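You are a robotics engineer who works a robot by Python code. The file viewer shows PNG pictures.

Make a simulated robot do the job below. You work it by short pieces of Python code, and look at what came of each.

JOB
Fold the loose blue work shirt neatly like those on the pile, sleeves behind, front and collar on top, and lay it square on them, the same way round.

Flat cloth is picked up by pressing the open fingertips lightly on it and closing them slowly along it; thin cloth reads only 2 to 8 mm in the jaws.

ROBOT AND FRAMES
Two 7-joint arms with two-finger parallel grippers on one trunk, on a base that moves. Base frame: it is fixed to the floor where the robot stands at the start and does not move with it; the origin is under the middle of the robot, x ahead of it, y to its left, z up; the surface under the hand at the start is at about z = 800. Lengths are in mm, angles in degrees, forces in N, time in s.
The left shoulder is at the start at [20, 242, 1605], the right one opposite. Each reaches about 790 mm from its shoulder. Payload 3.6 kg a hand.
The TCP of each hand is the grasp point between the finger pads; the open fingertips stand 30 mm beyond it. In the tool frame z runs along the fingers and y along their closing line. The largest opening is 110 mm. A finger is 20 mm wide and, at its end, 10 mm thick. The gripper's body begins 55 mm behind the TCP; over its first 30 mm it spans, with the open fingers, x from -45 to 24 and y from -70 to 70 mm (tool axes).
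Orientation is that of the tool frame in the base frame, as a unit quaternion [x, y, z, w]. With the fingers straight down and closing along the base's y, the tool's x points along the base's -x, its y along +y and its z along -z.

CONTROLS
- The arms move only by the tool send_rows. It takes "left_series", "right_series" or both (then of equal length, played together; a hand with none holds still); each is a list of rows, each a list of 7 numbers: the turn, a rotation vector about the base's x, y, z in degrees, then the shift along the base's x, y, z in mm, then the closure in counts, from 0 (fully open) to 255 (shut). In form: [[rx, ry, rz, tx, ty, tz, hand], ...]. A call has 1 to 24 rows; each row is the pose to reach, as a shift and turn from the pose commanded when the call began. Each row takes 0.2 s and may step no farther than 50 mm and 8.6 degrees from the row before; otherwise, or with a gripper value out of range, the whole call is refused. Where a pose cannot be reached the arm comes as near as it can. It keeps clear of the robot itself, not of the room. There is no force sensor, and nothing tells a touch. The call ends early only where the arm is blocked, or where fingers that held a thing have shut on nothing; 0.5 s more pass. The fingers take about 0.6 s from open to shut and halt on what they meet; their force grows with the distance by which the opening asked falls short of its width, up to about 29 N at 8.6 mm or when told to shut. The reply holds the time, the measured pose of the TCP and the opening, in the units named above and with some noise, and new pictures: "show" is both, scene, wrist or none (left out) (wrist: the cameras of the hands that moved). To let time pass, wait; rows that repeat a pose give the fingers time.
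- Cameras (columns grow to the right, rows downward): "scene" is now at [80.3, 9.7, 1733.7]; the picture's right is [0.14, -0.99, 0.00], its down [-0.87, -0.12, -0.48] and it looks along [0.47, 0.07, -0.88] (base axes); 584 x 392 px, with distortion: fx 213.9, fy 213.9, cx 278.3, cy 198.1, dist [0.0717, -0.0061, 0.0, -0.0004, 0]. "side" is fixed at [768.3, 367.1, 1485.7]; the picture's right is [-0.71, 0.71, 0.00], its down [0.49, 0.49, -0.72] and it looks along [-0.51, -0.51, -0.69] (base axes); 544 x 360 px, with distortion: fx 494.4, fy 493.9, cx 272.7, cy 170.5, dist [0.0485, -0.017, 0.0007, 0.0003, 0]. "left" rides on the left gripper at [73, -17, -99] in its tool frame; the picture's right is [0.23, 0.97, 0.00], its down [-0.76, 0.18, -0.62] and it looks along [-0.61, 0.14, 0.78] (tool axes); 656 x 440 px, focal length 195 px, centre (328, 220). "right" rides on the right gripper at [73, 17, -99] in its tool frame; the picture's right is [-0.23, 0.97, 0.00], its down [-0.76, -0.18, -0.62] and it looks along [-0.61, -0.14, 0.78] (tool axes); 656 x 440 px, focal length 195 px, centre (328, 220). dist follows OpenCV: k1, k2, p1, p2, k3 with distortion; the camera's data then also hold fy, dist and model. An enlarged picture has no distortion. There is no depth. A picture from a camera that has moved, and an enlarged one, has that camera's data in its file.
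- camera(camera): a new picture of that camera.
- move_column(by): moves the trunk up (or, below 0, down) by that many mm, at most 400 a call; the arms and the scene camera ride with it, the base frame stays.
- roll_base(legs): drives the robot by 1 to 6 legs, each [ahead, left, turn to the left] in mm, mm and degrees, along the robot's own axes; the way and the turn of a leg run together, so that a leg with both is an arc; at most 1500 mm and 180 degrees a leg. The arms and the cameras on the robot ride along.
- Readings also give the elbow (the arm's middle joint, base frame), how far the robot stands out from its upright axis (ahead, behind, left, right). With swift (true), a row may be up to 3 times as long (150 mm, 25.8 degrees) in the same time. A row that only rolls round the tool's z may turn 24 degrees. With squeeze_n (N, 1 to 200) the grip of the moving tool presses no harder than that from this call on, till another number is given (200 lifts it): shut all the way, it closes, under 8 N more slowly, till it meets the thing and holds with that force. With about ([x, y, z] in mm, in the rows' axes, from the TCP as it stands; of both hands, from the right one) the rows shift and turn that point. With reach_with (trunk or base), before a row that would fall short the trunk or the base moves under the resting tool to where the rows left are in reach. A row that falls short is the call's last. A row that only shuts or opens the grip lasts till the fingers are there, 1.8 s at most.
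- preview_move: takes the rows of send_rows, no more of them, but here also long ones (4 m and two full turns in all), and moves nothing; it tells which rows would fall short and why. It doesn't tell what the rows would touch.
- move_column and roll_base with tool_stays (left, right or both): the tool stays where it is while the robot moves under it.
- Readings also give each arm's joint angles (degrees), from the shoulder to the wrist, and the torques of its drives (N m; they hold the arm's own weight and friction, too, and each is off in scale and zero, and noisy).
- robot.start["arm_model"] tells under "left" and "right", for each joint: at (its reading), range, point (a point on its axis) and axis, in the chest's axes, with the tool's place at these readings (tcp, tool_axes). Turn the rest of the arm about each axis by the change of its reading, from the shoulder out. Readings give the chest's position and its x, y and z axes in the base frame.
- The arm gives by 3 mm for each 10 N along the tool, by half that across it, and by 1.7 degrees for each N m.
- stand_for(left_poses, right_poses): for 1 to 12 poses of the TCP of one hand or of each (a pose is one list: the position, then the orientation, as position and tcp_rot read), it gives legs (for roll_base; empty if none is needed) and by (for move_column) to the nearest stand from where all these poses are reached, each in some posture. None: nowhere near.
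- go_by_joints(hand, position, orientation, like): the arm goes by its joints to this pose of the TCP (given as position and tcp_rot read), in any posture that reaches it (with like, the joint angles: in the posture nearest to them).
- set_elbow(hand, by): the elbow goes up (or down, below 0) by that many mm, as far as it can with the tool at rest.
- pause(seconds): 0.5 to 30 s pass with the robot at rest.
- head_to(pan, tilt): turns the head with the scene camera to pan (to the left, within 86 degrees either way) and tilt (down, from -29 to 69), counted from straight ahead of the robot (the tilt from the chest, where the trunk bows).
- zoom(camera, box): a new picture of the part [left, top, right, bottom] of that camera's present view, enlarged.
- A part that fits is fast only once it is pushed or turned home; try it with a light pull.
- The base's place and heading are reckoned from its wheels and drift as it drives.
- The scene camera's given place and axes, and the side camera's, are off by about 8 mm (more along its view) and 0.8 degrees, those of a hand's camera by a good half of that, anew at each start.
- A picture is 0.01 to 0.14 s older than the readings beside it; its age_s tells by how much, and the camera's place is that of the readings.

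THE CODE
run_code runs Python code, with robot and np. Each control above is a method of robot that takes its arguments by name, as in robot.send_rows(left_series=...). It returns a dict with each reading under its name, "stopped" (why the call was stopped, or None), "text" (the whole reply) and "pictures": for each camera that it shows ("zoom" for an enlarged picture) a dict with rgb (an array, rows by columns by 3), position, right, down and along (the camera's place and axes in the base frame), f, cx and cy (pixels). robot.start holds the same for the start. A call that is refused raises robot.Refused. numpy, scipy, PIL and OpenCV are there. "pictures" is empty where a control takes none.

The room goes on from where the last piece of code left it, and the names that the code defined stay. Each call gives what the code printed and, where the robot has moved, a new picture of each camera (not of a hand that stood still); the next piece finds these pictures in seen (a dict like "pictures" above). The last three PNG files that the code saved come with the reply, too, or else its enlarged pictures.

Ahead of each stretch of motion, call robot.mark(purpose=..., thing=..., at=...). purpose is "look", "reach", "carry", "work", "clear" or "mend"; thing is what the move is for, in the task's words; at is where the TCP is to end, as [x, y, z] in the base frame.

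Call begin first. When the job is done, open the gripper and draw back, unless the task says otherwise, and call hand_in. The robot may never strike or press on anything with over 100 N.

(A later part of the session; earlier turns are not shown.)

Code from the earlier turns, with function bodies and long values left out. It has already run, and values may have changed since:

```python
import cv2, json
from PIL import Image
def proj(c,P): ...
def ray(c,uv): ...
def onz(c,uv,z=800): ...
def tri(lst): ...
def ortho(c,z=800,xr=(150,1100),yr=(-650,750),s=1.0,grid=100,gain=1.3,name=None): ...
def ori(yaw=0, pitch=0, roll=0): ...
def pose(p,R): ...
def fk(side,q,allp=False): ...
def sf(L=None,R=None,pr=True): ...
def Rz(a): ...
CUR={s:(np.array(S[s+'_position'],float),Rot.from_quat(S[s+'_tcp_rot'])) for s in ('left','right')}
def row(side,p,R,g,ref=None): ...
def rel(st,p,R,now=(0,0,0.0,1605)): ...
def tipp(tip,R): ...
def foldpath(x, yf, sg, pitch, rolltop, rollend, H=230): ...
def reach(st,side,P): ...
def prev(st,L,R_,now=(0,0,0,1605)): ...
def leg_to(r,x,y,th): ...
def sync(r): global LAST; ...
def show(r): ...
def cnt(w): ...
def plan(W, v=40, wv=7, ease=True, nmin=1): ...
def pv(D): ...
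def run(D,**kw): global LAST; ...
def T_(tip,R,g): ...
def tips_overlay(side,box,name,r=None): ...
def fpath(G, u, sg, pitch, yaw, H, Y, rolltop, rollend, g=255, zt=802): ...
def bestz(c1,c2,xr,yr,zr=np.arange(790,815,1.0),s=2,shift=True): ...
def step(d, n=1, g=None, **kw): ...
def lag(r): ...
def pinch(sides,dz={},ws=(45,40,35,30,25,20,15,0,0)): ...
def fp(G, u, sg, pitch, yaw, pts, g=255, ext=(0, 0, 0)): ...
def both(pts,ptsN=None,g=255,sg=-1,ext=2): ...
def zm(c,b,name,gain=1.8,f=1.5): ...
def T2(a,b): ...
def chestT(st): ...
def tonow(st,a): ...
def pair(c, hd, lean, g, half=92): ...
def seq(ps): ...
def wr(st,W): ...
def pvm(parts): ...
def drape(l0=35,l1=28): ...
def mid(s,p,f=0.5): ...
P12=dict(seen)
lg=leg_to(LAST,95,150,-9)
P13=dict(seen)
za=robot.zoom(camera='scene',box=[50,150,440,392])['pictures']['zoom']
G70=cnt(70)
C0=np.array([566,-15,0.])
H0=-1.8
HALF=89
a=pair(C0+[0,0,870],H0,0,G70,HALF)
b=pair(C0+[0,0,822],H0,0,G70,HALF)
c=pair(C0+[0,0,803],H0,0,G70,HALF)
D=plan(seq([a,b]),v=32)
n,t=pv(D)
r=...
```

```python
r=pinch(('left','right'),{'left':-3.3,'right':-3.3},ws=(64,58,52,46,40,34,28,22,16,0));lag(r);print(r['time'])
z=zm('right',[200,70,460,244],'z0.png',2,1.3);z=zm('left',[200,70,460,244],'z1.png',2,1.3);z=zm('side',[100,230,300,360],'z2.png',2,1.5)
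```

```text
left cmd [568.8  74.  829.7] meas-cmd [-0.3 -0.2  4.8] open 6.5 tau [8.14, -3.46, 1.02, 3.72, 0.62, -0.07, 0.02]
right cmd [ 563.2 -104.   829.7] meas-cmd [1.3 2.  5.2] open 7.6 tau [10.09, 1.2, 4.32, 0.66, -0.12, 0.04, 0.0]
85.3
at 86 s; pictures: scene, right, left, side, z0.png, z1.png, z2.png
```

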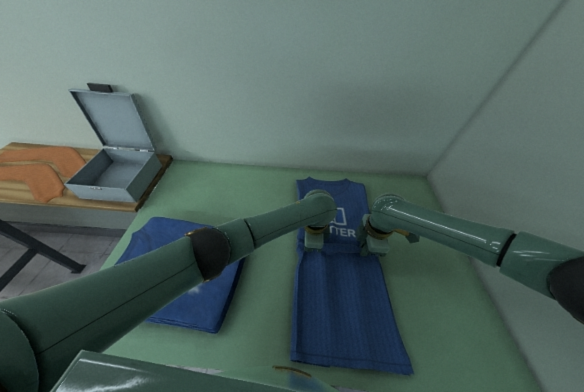

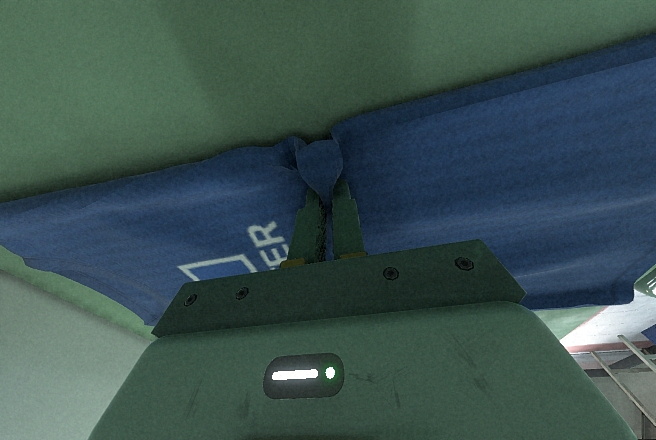

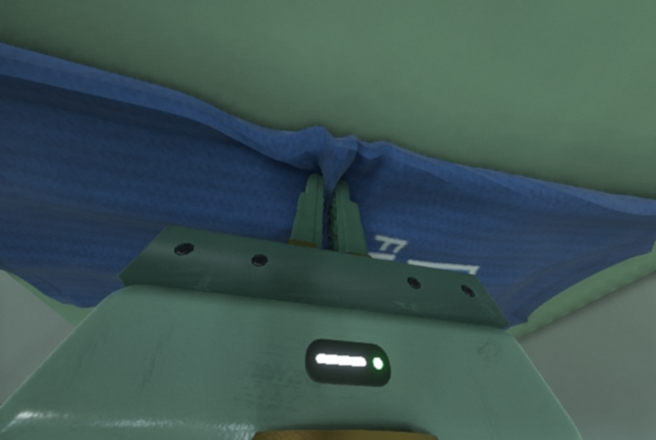

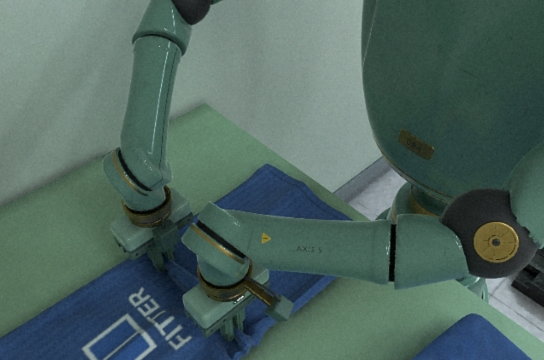

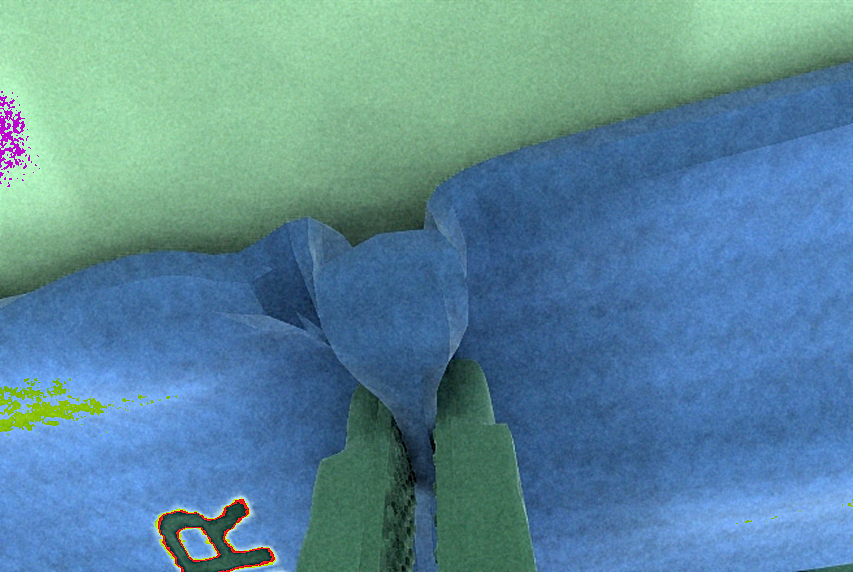

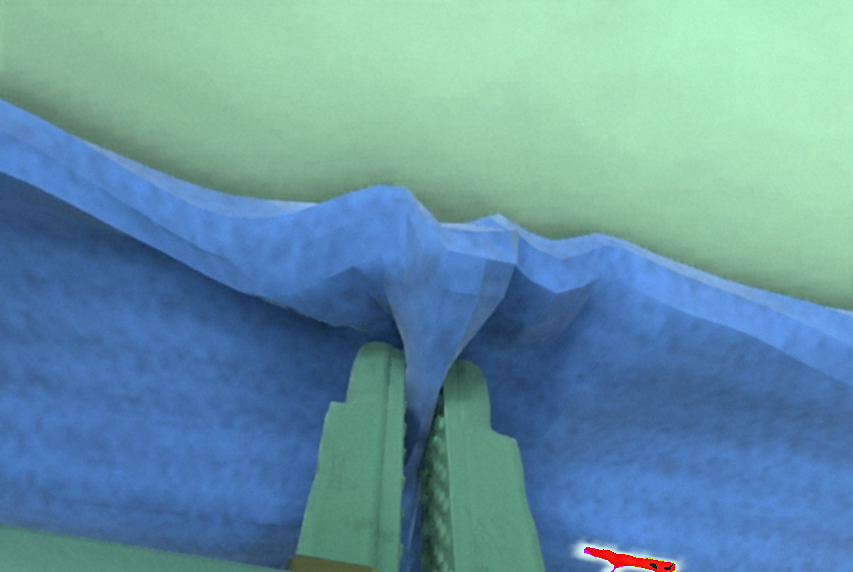

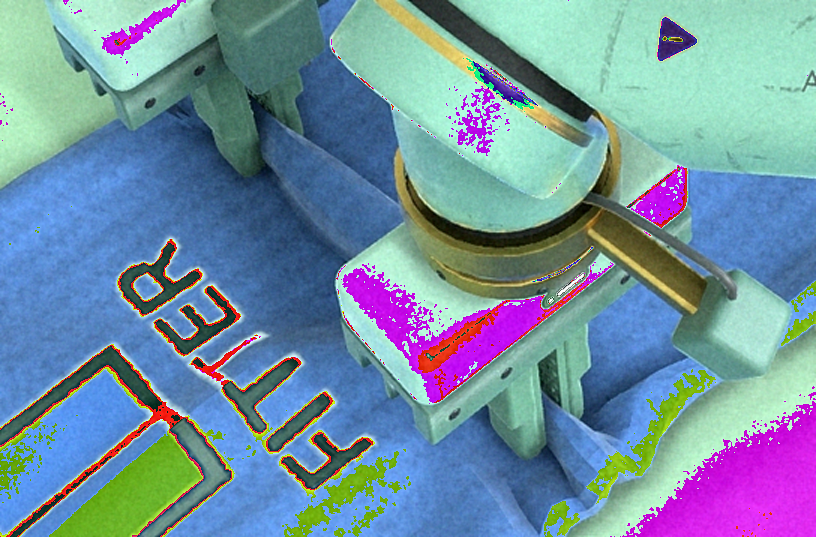

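```python
def zm(c,b,name,gain=1.8,f=1.5):
    z=robot.zoom(camera=c,box=b)['pictures']['zoom']
    Image.fromarray(np.clip(cv2.resize(np.ascontiguousarray(z['rgb']),None,fx=f,fy=f,interpolation=cv2.INTER_CUBIC).astype(float)*gain,0,255).astype(np.uint8)).save(name); return z
F0=Rz(H0).apply([1,0,0]);B0=np.array([566,-15,805.])
def lp(a,h,lean,half=HALF+1): return pair(B0+F0*a+[0,0,h],H0,lean,255,half)
robot.mark(purpose='work',thing='fold the shirt in half by lifting its middle',at=[680,-20,1230])
D=plan(seq([lp(3,14,0),lp(35,85,4)]),v=20);n,t=pv(D);print(n,t)
r=run(D);lag(r)
z=zm('right',[170,0,490,214],'z0.png',2.0,1.3);z=zm('left',[170,0,490,214],'z1.png',2.0,1.3)
```

```text
6 every row is in reach
left cmd [601.7  73.9 919.9] meas-cmd [-0.6  0.8 -0.2] open 6.5 tau [12.9, -4.35, 2.67, 6.83, -0.2, -0.1, -0.05]
right cmd [ 596.1 -106.   919.9] meas-cmd [ 1.   0.5 -0.3] open 7.2 tau [14.51, 1.09, 7.72, 1.16, -0.05, -0.1, -0.06]
at 88 s; pictures: scene, right, left, side, z0.png, z1.png
```

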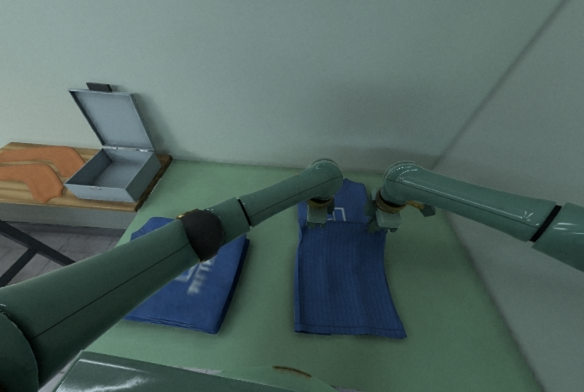

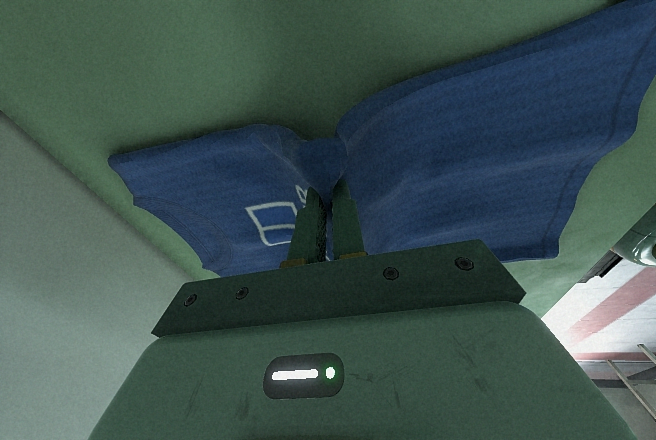

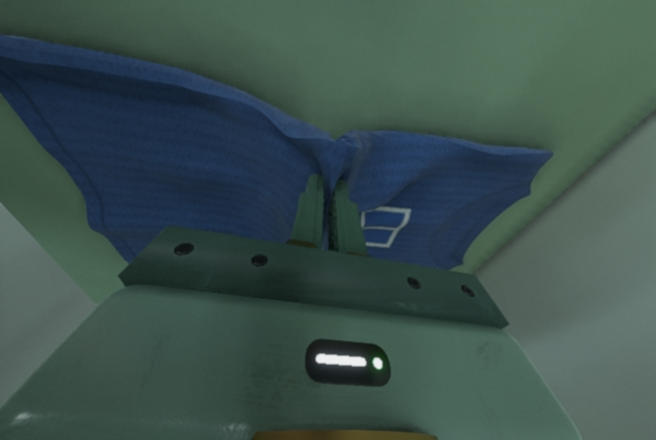

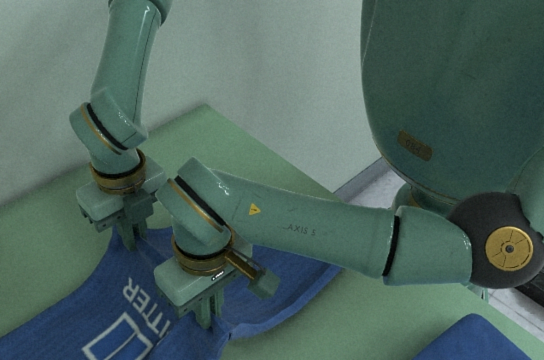

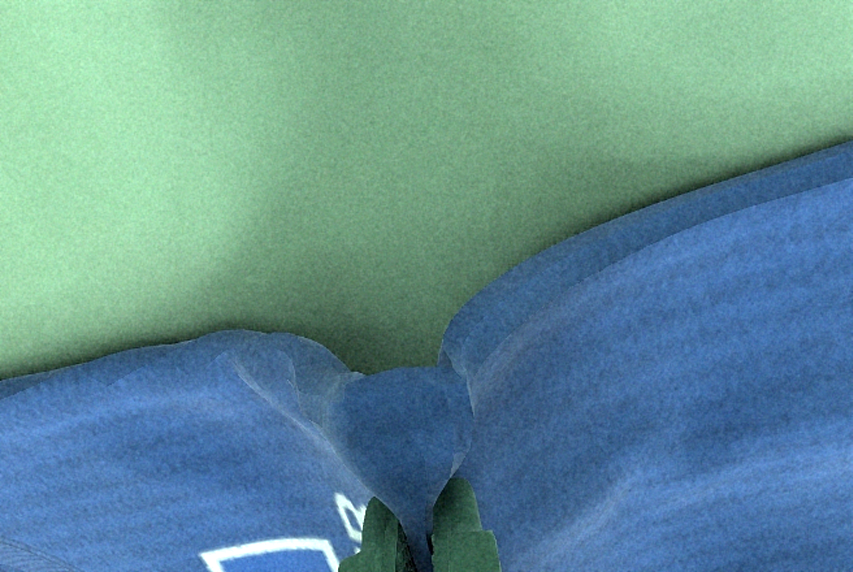

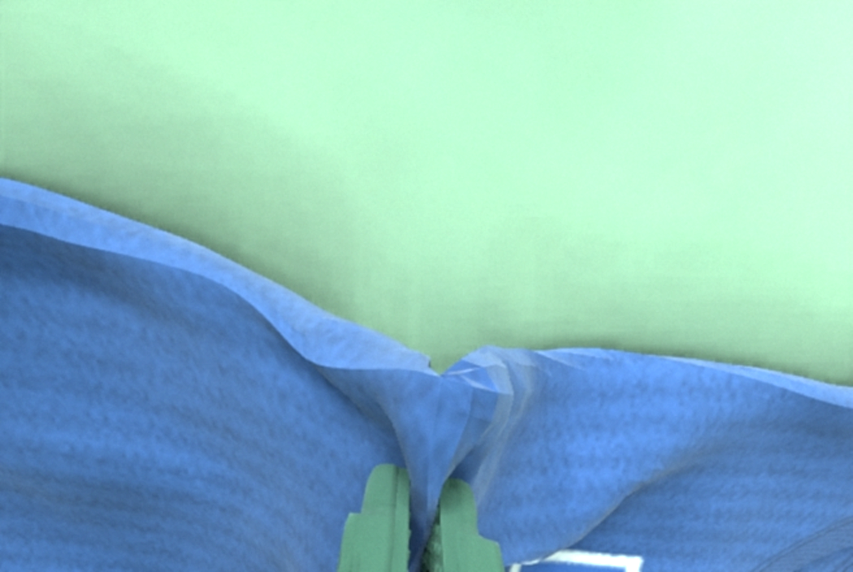

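```python
D=plan(seq([lp(105,180,16),lp(165,280,30),lp(175,345,38),lp(160,400,42)]),v=22);n,t=pv(D);print(n,t)
if t.startswith('every'):
    r=run(D);show(r)
```

```text
19 every row is in reach
stopped: None t 95.3 base [99.4, 149.2, -6.2] chest [127.4, 145.1, 1290.0]
left [708.8, 71.5, 1226.5] [0.672, 0.648, 0.249, 0.259] open 6.1 elbow [473.1, 310.0, 1235.1] 
   q [80.8, -2.9, -53.4, 73.6, 66.9, -123.5, 8.1] tau [14.81, -1.85, 3.49, 4.76, -1.0, -0.22, 0.02]
right [703.6, -109.0, 1226.9] [-0.65, 0.67, -0.257, 0.25] open 7.2 elbow [364.1, -293.1, 1307.8] 
   q [97.1, 37.5, -79.9, 90.9, 86.6, -88.0, -13.8] tau [15.17, -0.16, 9.0, -0.52, -0.58, 0.04, -0.06]
at 95 s; pictures: scene, right, left, side
```

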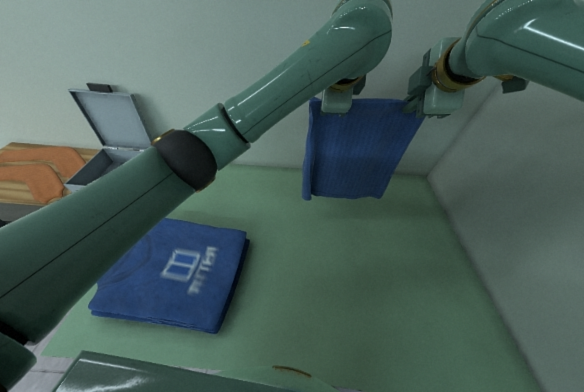

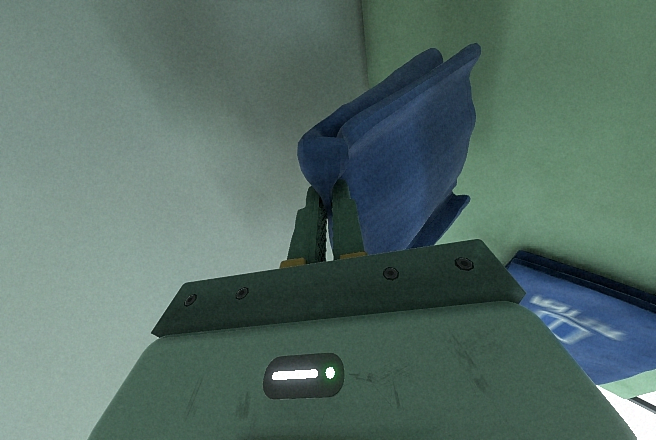

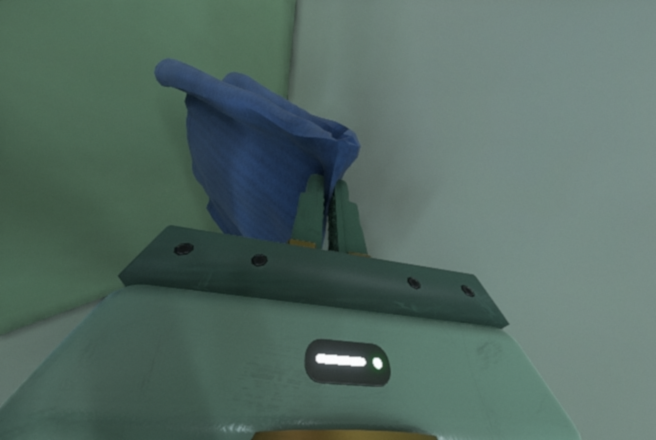

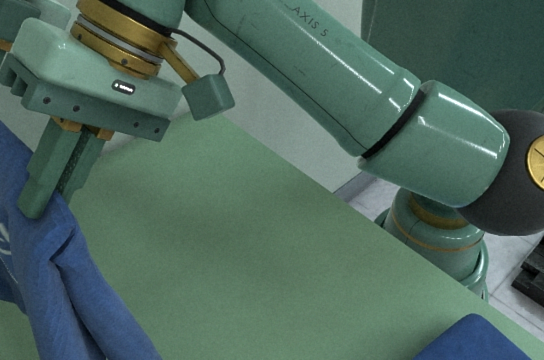

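```python
P15=dict(seen)
za=zm('scene',[270,85,450,215],'z0.png',2.2,1.6);zb=zm('left',[130,40,400,250],'z1.png',2.0,1.4);zc=zm('right',[270,20,520,260],'z2.png',2.2,1.4)
```

```text
at 96 s; pictures: z0.png, z1.png, z2.png
```

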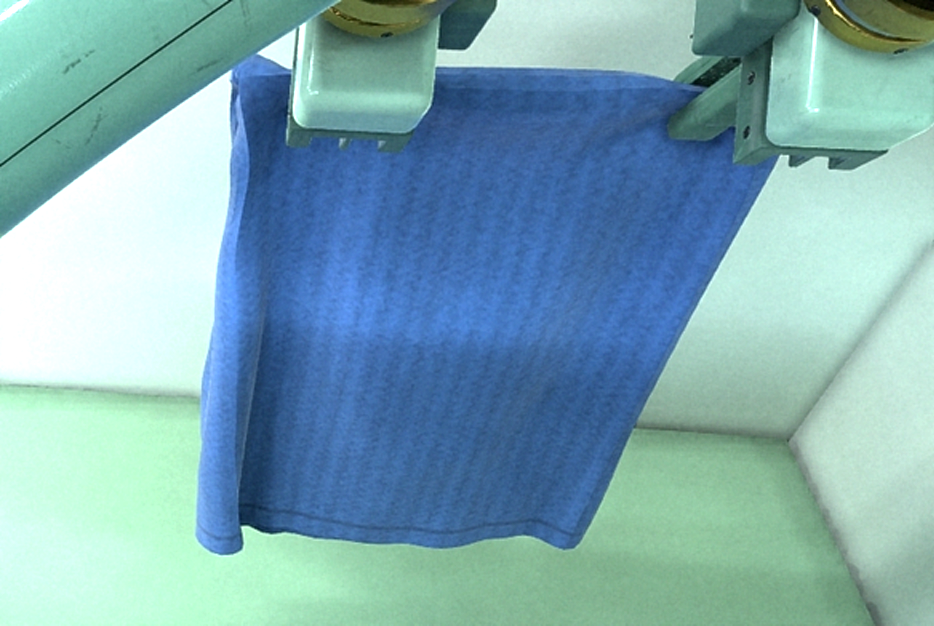

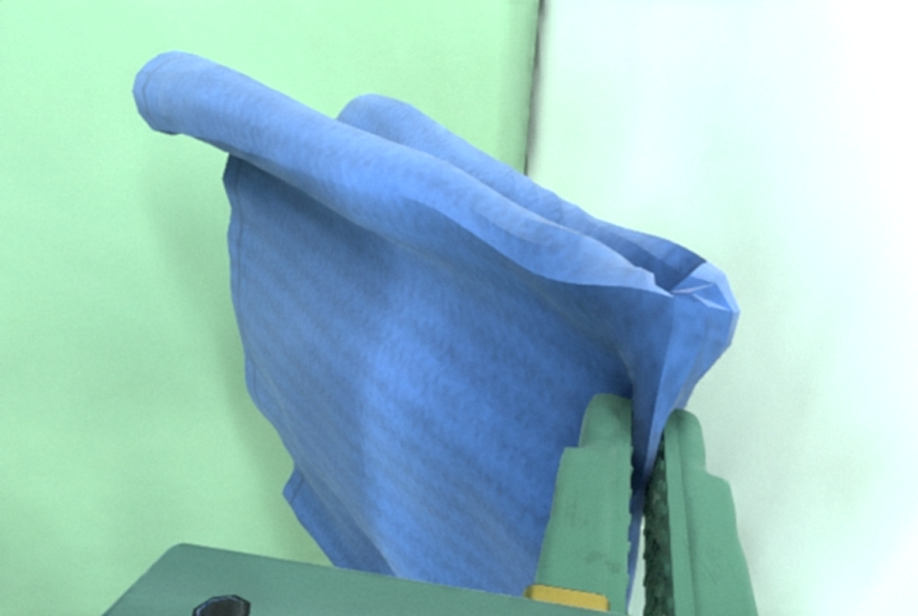

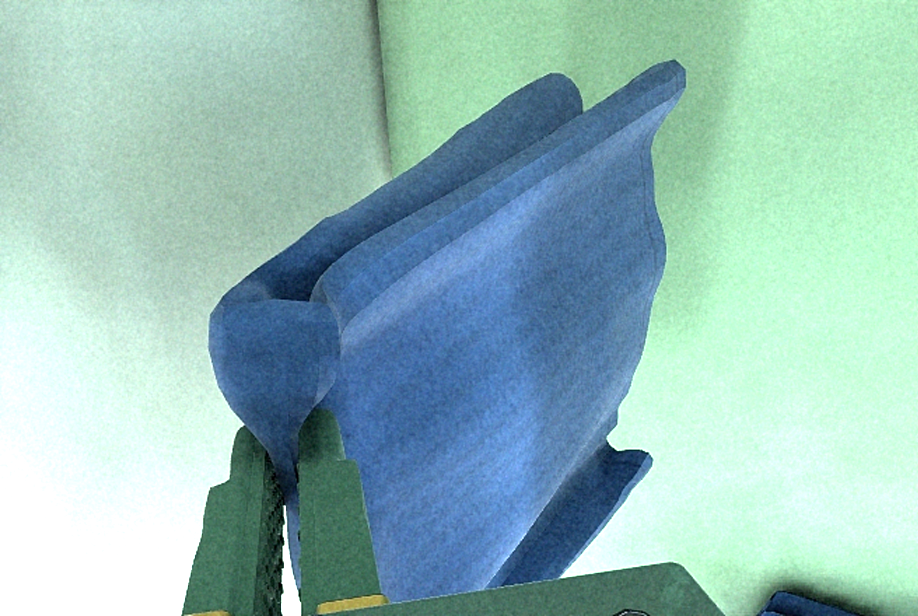

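```python
def T3(l): 
    p,e=tri([(c,(uv[0]/f,uv[1]/f)) for c,uv,f in l]);return p.round(),e
print('curl tip',T3([(za,(228,553),1.6),(zb,(140,110),1.4),(zc,(651,460),1.4)]))
print('curl tip inner',T3([(za,(241,548),1.6),(zc,(648,456),1.4)]))
print('curl root',T3([(za,(246,526),1.6),(zc,(608,443),1.4)]),T3([(za,(246,526),1.6),(zb,(230,155),1.4)]))
print('hem right',T3([(za,(573,548),1.6),(zb,(284,493),1.4),(zc,(682,75),1.4)]))
print('hem bump',T3([(za,(450,547),1.6),(zb,(247,385),1.4),(zc,(664,260),1.4)]))
zp=robot.zoom(camera='scene',box=[70,195,270,345])['pictures']['zoom']
ortho(zp,z=854,xr=(260,700),yr=(220,720),s=2,grid=50,name='o1.png',gain=1.8)
ortho(P12['right'],z=854,xr=(260,700),yr=(220,720),s=2,grid=50,name='o2.png',gain=1.6)
```

```text
curl tip (array([680.,  81., 897.]), [3.2, 2.5, 2.5])
curl tip inner (array([679.,  73., 903.]), [3.3, 3.3])
curl root (array([706.,  69., 898.]), [5.3, 5.3]) (array([718.,  62., 878.]), [1.9, 1.9])
hem right (array([ 702., -152.,  892.]), [2.6, 1.5, 2.3])
hem bump (array([694., -64., 897.]), [5.6, 2.7, 3.5])
at 96 s; pictures: o1.png, o2.png
```

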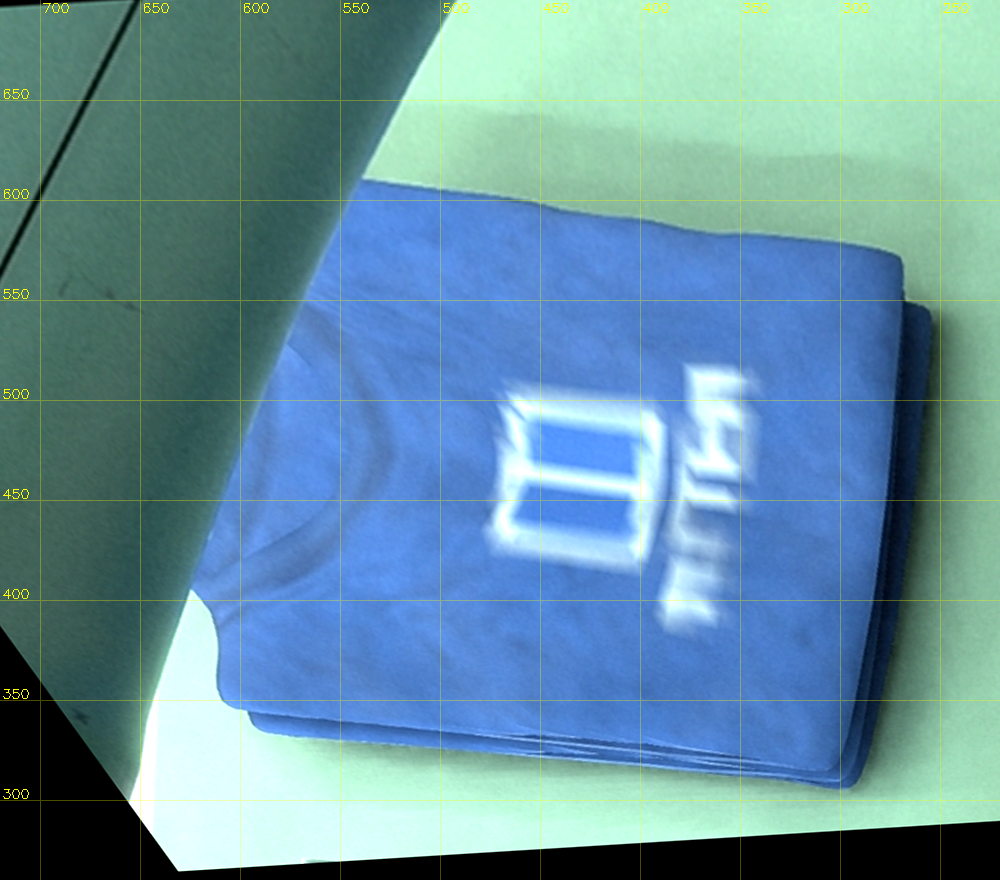

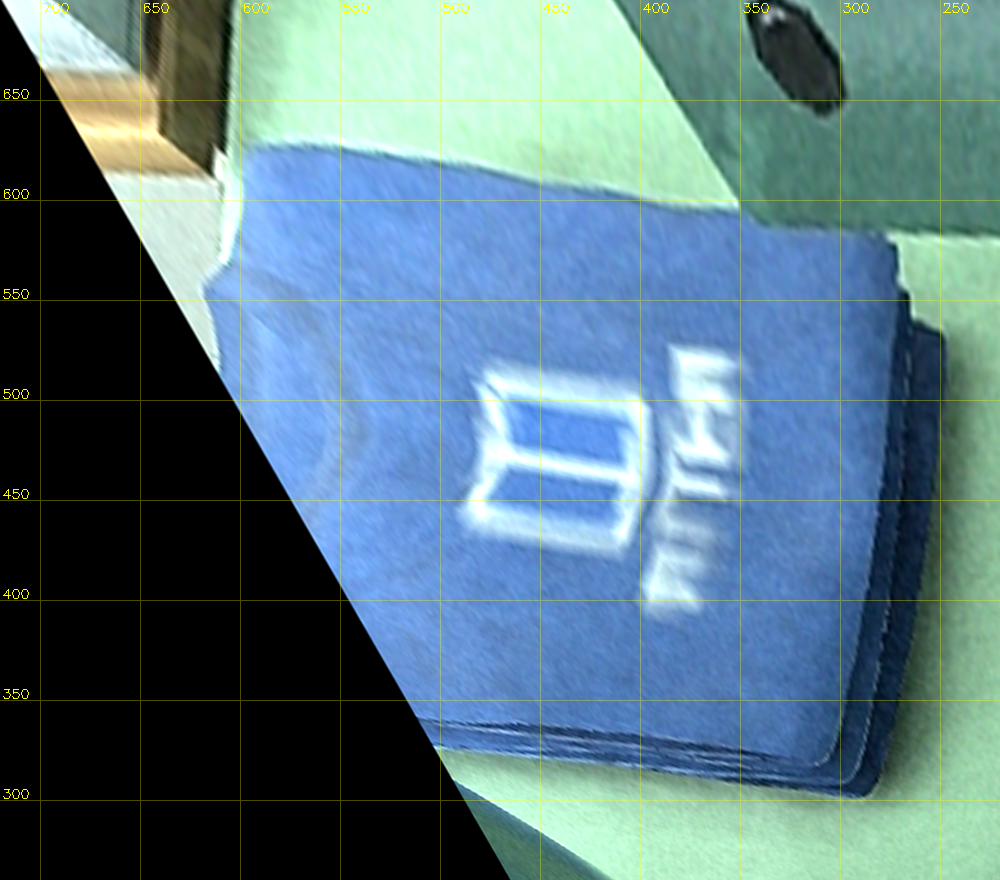

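```python
robot.mark(purpose='carry',thing='folded shirt onto the pile',at=[459,300,895])
D=plan(seq([lp(150,422,46)]),v=12);n,t=pv(D);print(n,t)
r=run(D)
lg=leg_to(LAST,96,140,48);print(lg)
r=robot.roll_base(legs=[lg]);sync(r);show(r)
r=robot.head_to(pan=-5,tilt=52);sync(r)
```

```text
3 every row is in reach
[-6.705522990790808, -7.664363389787013, 54.2]
stopped: None t 100.2 base [97.1, 140.5, 47.1] chest [116.6, 158.3, 1288.4]
left [515.8, 571.4, 1246.6] [0.304, 0.869, 0.368, 0.129] open 6.1 elbow [187.9, 539.1, 1239.0] 
   q [82.0, -1.9, -54.4, 78.5, 68.0, -127.0, 12.3] tau [14.57, -1.64, 3.74, 4.0, -1.02, -0.29, 0.11]
right [656.9, 460.1, 1247.1] [0.869, -0.304, 0.127, -0.368] open 7.2 elbow [611.1, 72.9, 1315.8] 
   q [99.5, 39.9, -80.7, 96.0, 84.9, -87.6, -10.5] tau [14.61, 0.0, 9.15, -0.34, -0.6, 0.06, -0.18]
at 101 s; pictures: scene, right, left, side
```

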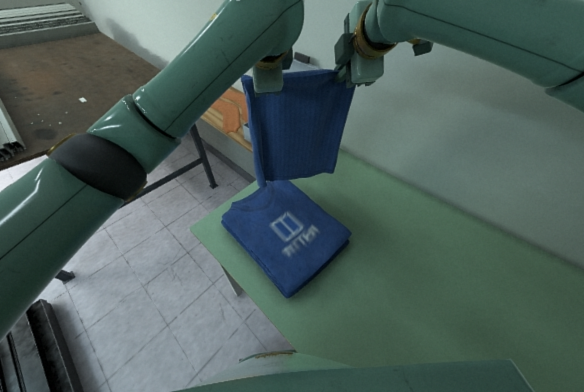

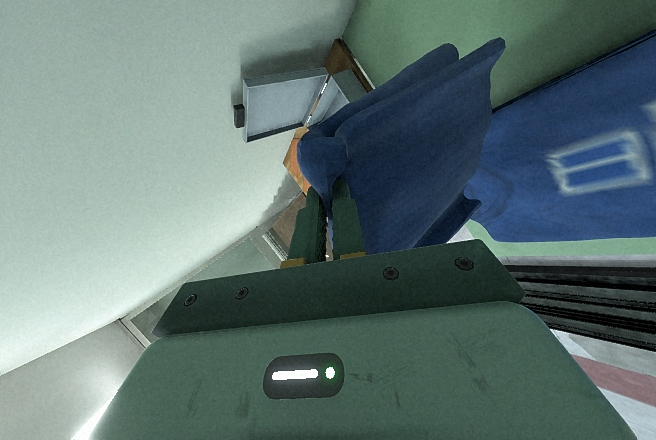

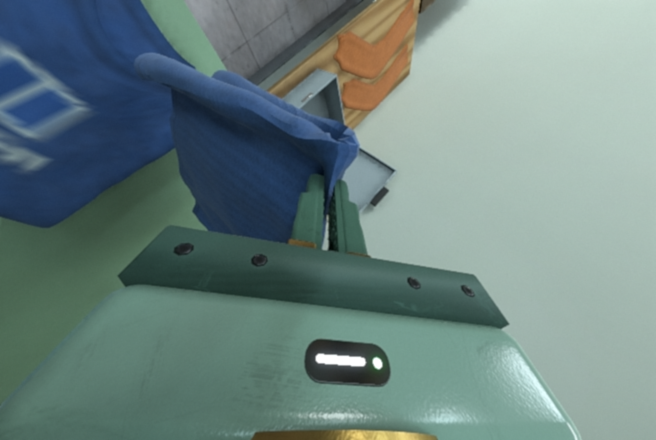

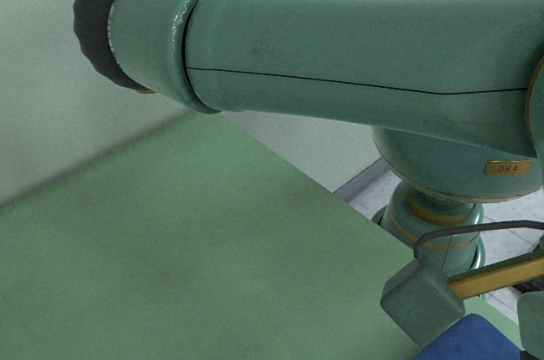

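```python
P16=dict(seen)
zp=robot.zoom(camera='scene',box=[190,165,390,305])['pictures']['zoom']
ortho(zp,z=854,xr=(260,700),yr=(220,720),s=2,grid=50,name='o1.png',gain=1.8)
ortho(P16['right'],z=854,xr=(260,700),yr=(220,720),s=2,grid=50,name='o2.png',gain=1.8)
ortho(P16['left'],z=854,xr=(260,700),yr=(220,720),s=2,grid=50,name='o3.png',gain=1.8)
```

```text
at 102 s; pictures: o1.png, o2.png, o3.png
```

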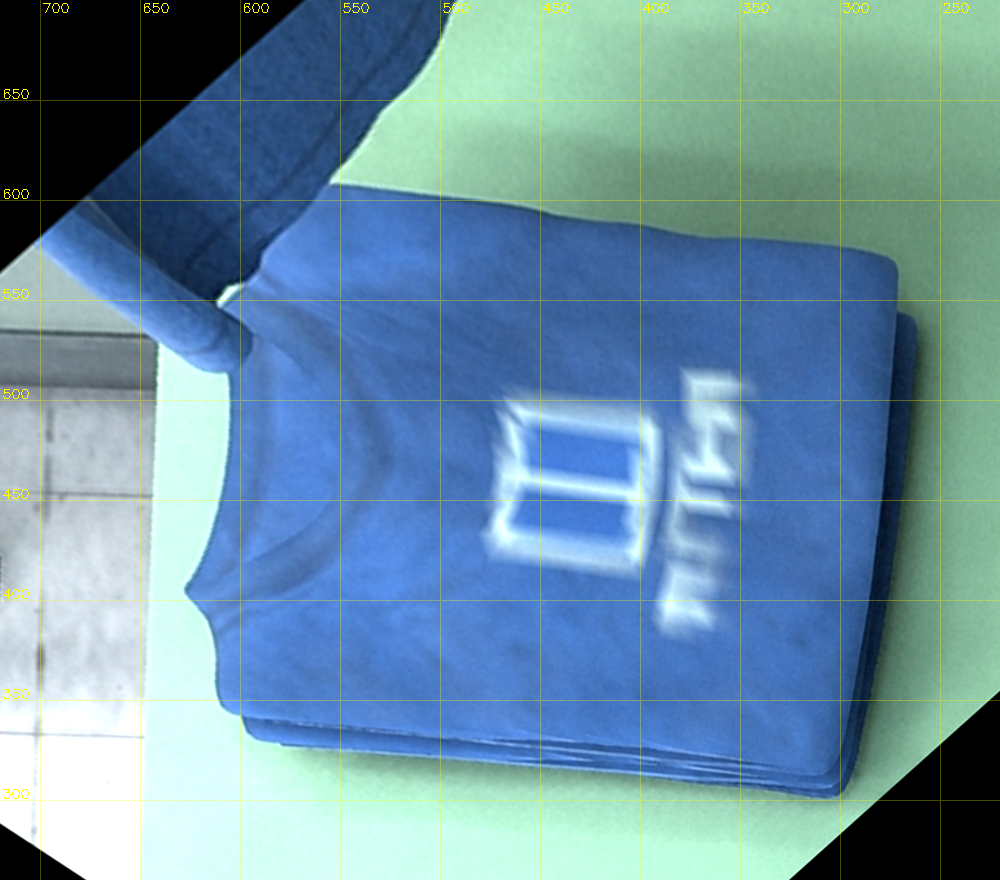

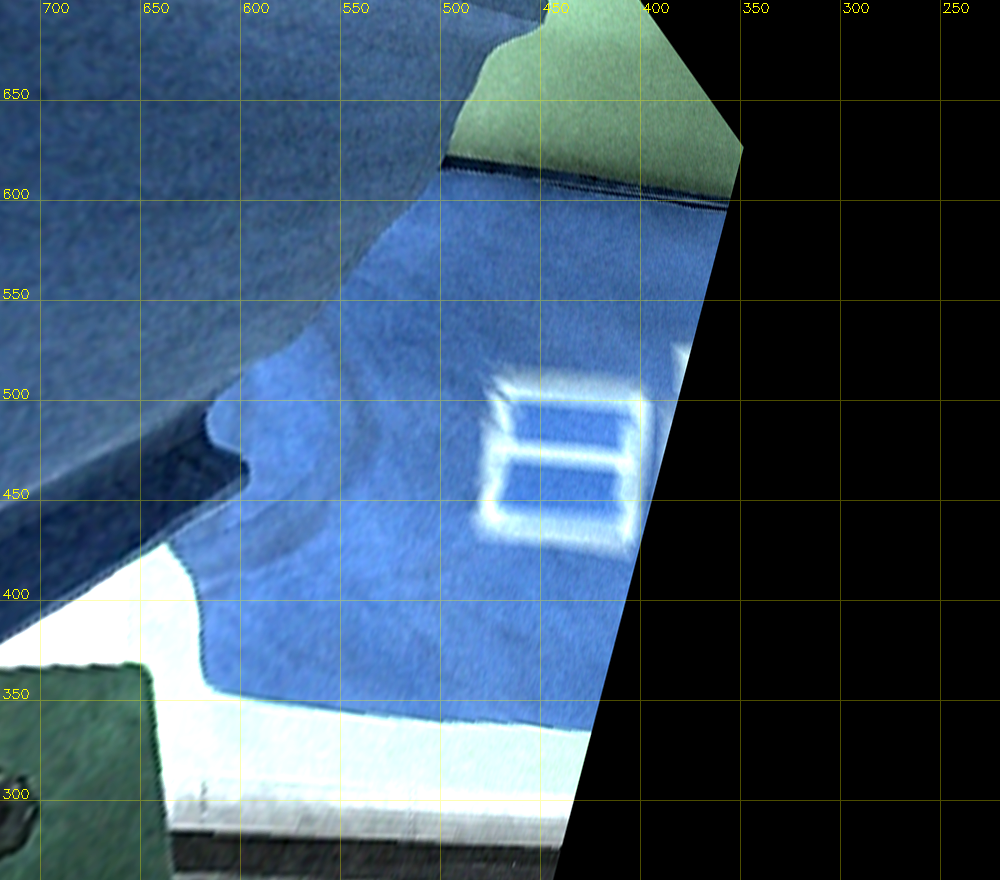

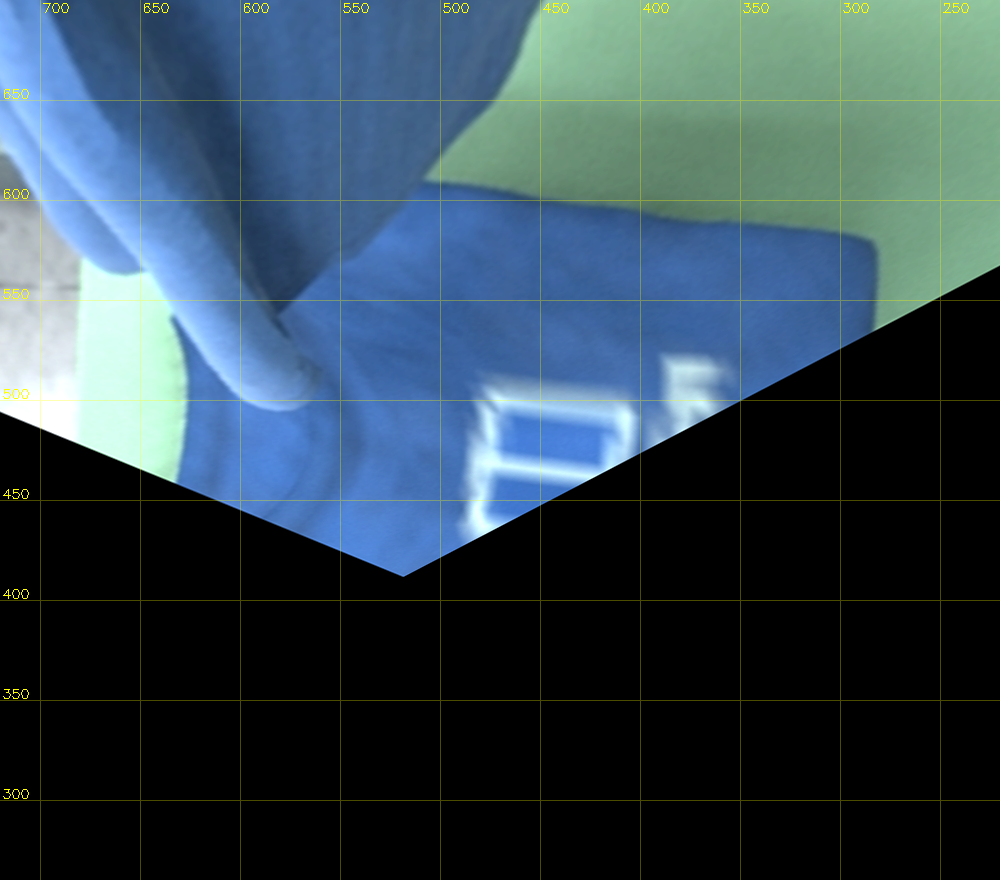

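```python
HD=83.3;AX=Rz(HD).apply([1,0,0]);LAT=Rz(HD).apply([0,1,0]);FE=np.array([452,288,852.])
def dp(s,h,lean,g=255,off=0,half=HALF+1): return pair(FE+AX*s+LAT*off+[0,0,h],HD,lean,g,half)
cm=(CUR['left'][0]+30*CUR['left'][1].apply([0,0,1])+CUR['right'][0]+30*CUR['right'][1].apply([0,0,1]))/2;print(cm)
top=FE+AX*380+[0,0,358]
midp=pair((cm+top)/2+[0,0,6],(51.5+HD)/2,47,255,HALF+1)
DR=[dp(350,308,46),dp(290,262,43),dp(150,134,32),dp(60,44,22),dp(24,15,20)]
print(pv(plan(seq([midp,dp(380,358,48)]+DR),v=22)))
D=plan(seq([midp,dp(380,358,48)]),v=18,wv=3.5);n,t=pv(D);print(n,t)
if t.startswith('every'):
    r=run(D);show(r)
```

```text
[ 599.74445172  532.66315976 1225.91413274]
(37, 'every row is in reach')
13 every row is in reach
stopped: None t 106.1 base [97.1, 140.6, 47.1] chest [116.2, 158.8, 1288.5]
left [404.3, 654.1, 1230.2] [0.054, 0.912, 0.407, 0.023] open 6.1 elbow [131.9, 591.9, 1246.9] 
   q [84.3, 12.6, -63.3, 87.6, 97.6, -162.4, 64.7] tau [14.18, -0.61, 4.25, 2.86, -1.1, -0.61, 0.05]
right [583.2, 632.8, 1230.9] [0.912, -0.054, 0.024, -0.407] open 7.2 elbow [544.0, 211.0, 1292.1] 
   q [93.4, 11.6, -72.4, 57.6, 90.6, -66.5, -62.2] tau [18.22, 0.38, 7.38, 1.49, -0.2, 0.43, -0.1]
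at 106 s; pictures: scene, right, left, side
```

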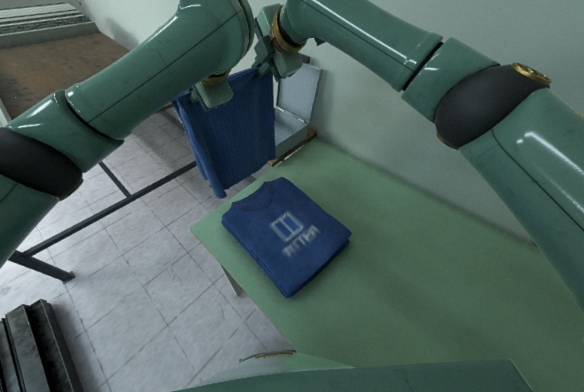

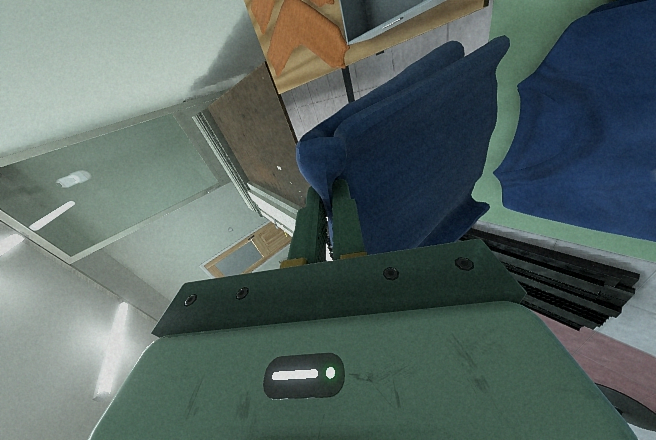

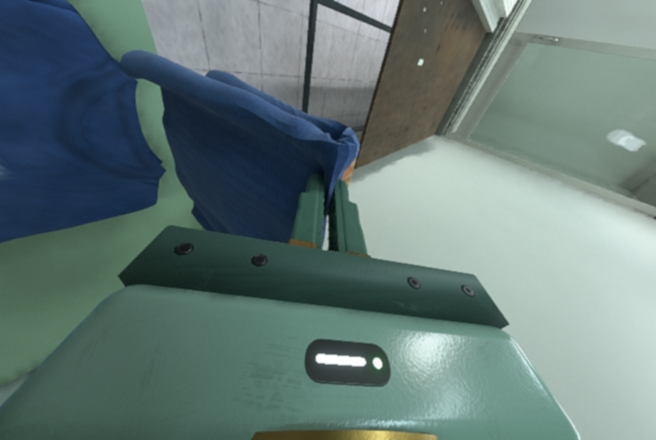

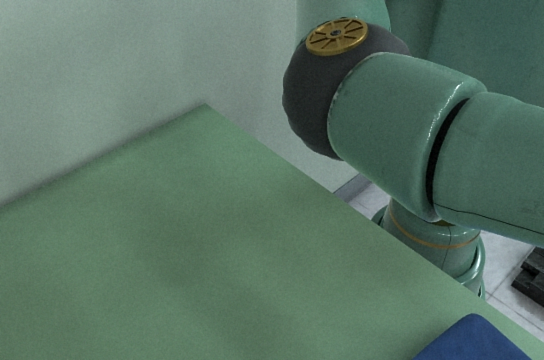

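```python
P17=dict(seen)
def sl(p): d=np.asarray(p)-FE; return [round(d@AX),round(d@LAT),round(d[2])]
for nm,l in (('curl tip',[('scene',(220,197)),('left',(125,63)),('right',(489,207))]),('hem right',[('scene',(274,159)),('left',(192,213)),('right',(508,42))]),('shoulder L',[('left',(212,72)),('scene',(196,166))]),('pile tip far',[('scene',(264,181)),('left',(165,172)),('right',(517,83))]),('pile tip near',[('scene',(232,202)),('right',(493,174))])):
    p,e=tri([(P17[k],uv) for k,uv in l]);print(nm,sl(p),e)
D=plan(seq(DR),v=20);print(pv(D))
z=zm('scene',[160,80,360,300],'z0.png',2.0,1.6)
```

```text
curl tip [337, 112, 47] [4.3, 2.9, 4.7]
hem right [368, -133, 43] [3.8, 4.1, 0.5]
shoulder L [397, 130, 149] [2.3, 2.3]
pile tip far [360, -73, -28] [2.4, 2.6, 1.3]
pile tip near [353, 79, -22] [2.1, 2.1]
(29, 'every row is in reach')
at 107 s; pictures: scene, side, z0.png
```

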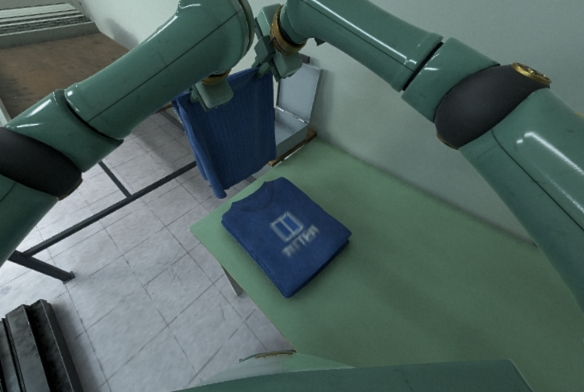

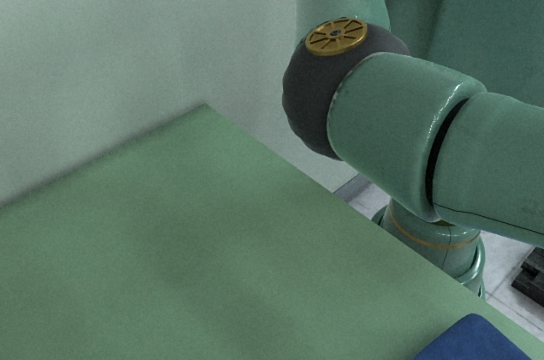

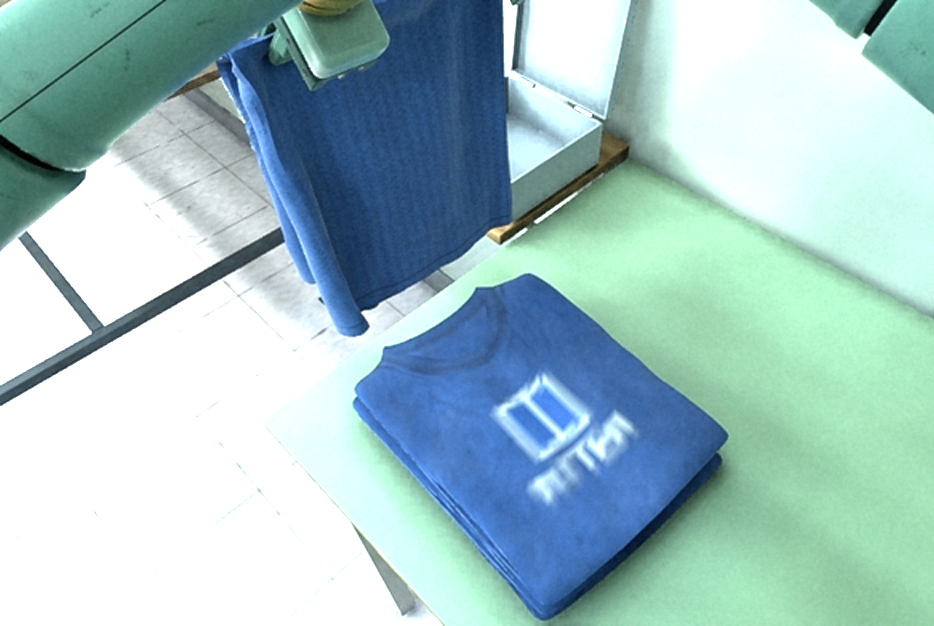

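```python
D=plan(seq(DR[:4]),v=21);n,t=pv(D);print(n,t)
if t.startswith('every'):
    r=run(D);show(r)
    zp=zm('scene',[190,150,390,310],'z0.png',2.0,1.6)
    ortho(zp,z=862,xr=(260,700),yr=(220,720),s=2,grid=50,name='o1.png',gain=1.8)
```

```text
26 every row is in reach
stopped: None t 113.3 base [97.1, 140.6, 47.1] chest [116.4, 158.8, 1287.5]
left [368.2, 346.3, 924.5] [0.059, 0.98, 0.19, 0.012] open 6.1 elbow [183.0, 500.1, 1148.9] 
   q [68.8, -5.3, -102.4, 94.4, 93.3, -124.3, 93.4] tau [9.38, -4.19, 4.38, 4.74, -0.16, -0.13, -0.01]
right [547.2, 325.3, 924.9] [0.98, -0.059, 0.012, -0.19] open 7.2 elbow [602.0, -15.1, 1186.0] 
   q [65.7, 53.0, -90.3, 111.7, 71.6, -65.5, -41.8] tau [10.65, 2.59, 7.78, 2.58, -0.04, 0.08, -0.1]
at 113 s; pictures: scene, right, left, side, z0.png, o1.png
```

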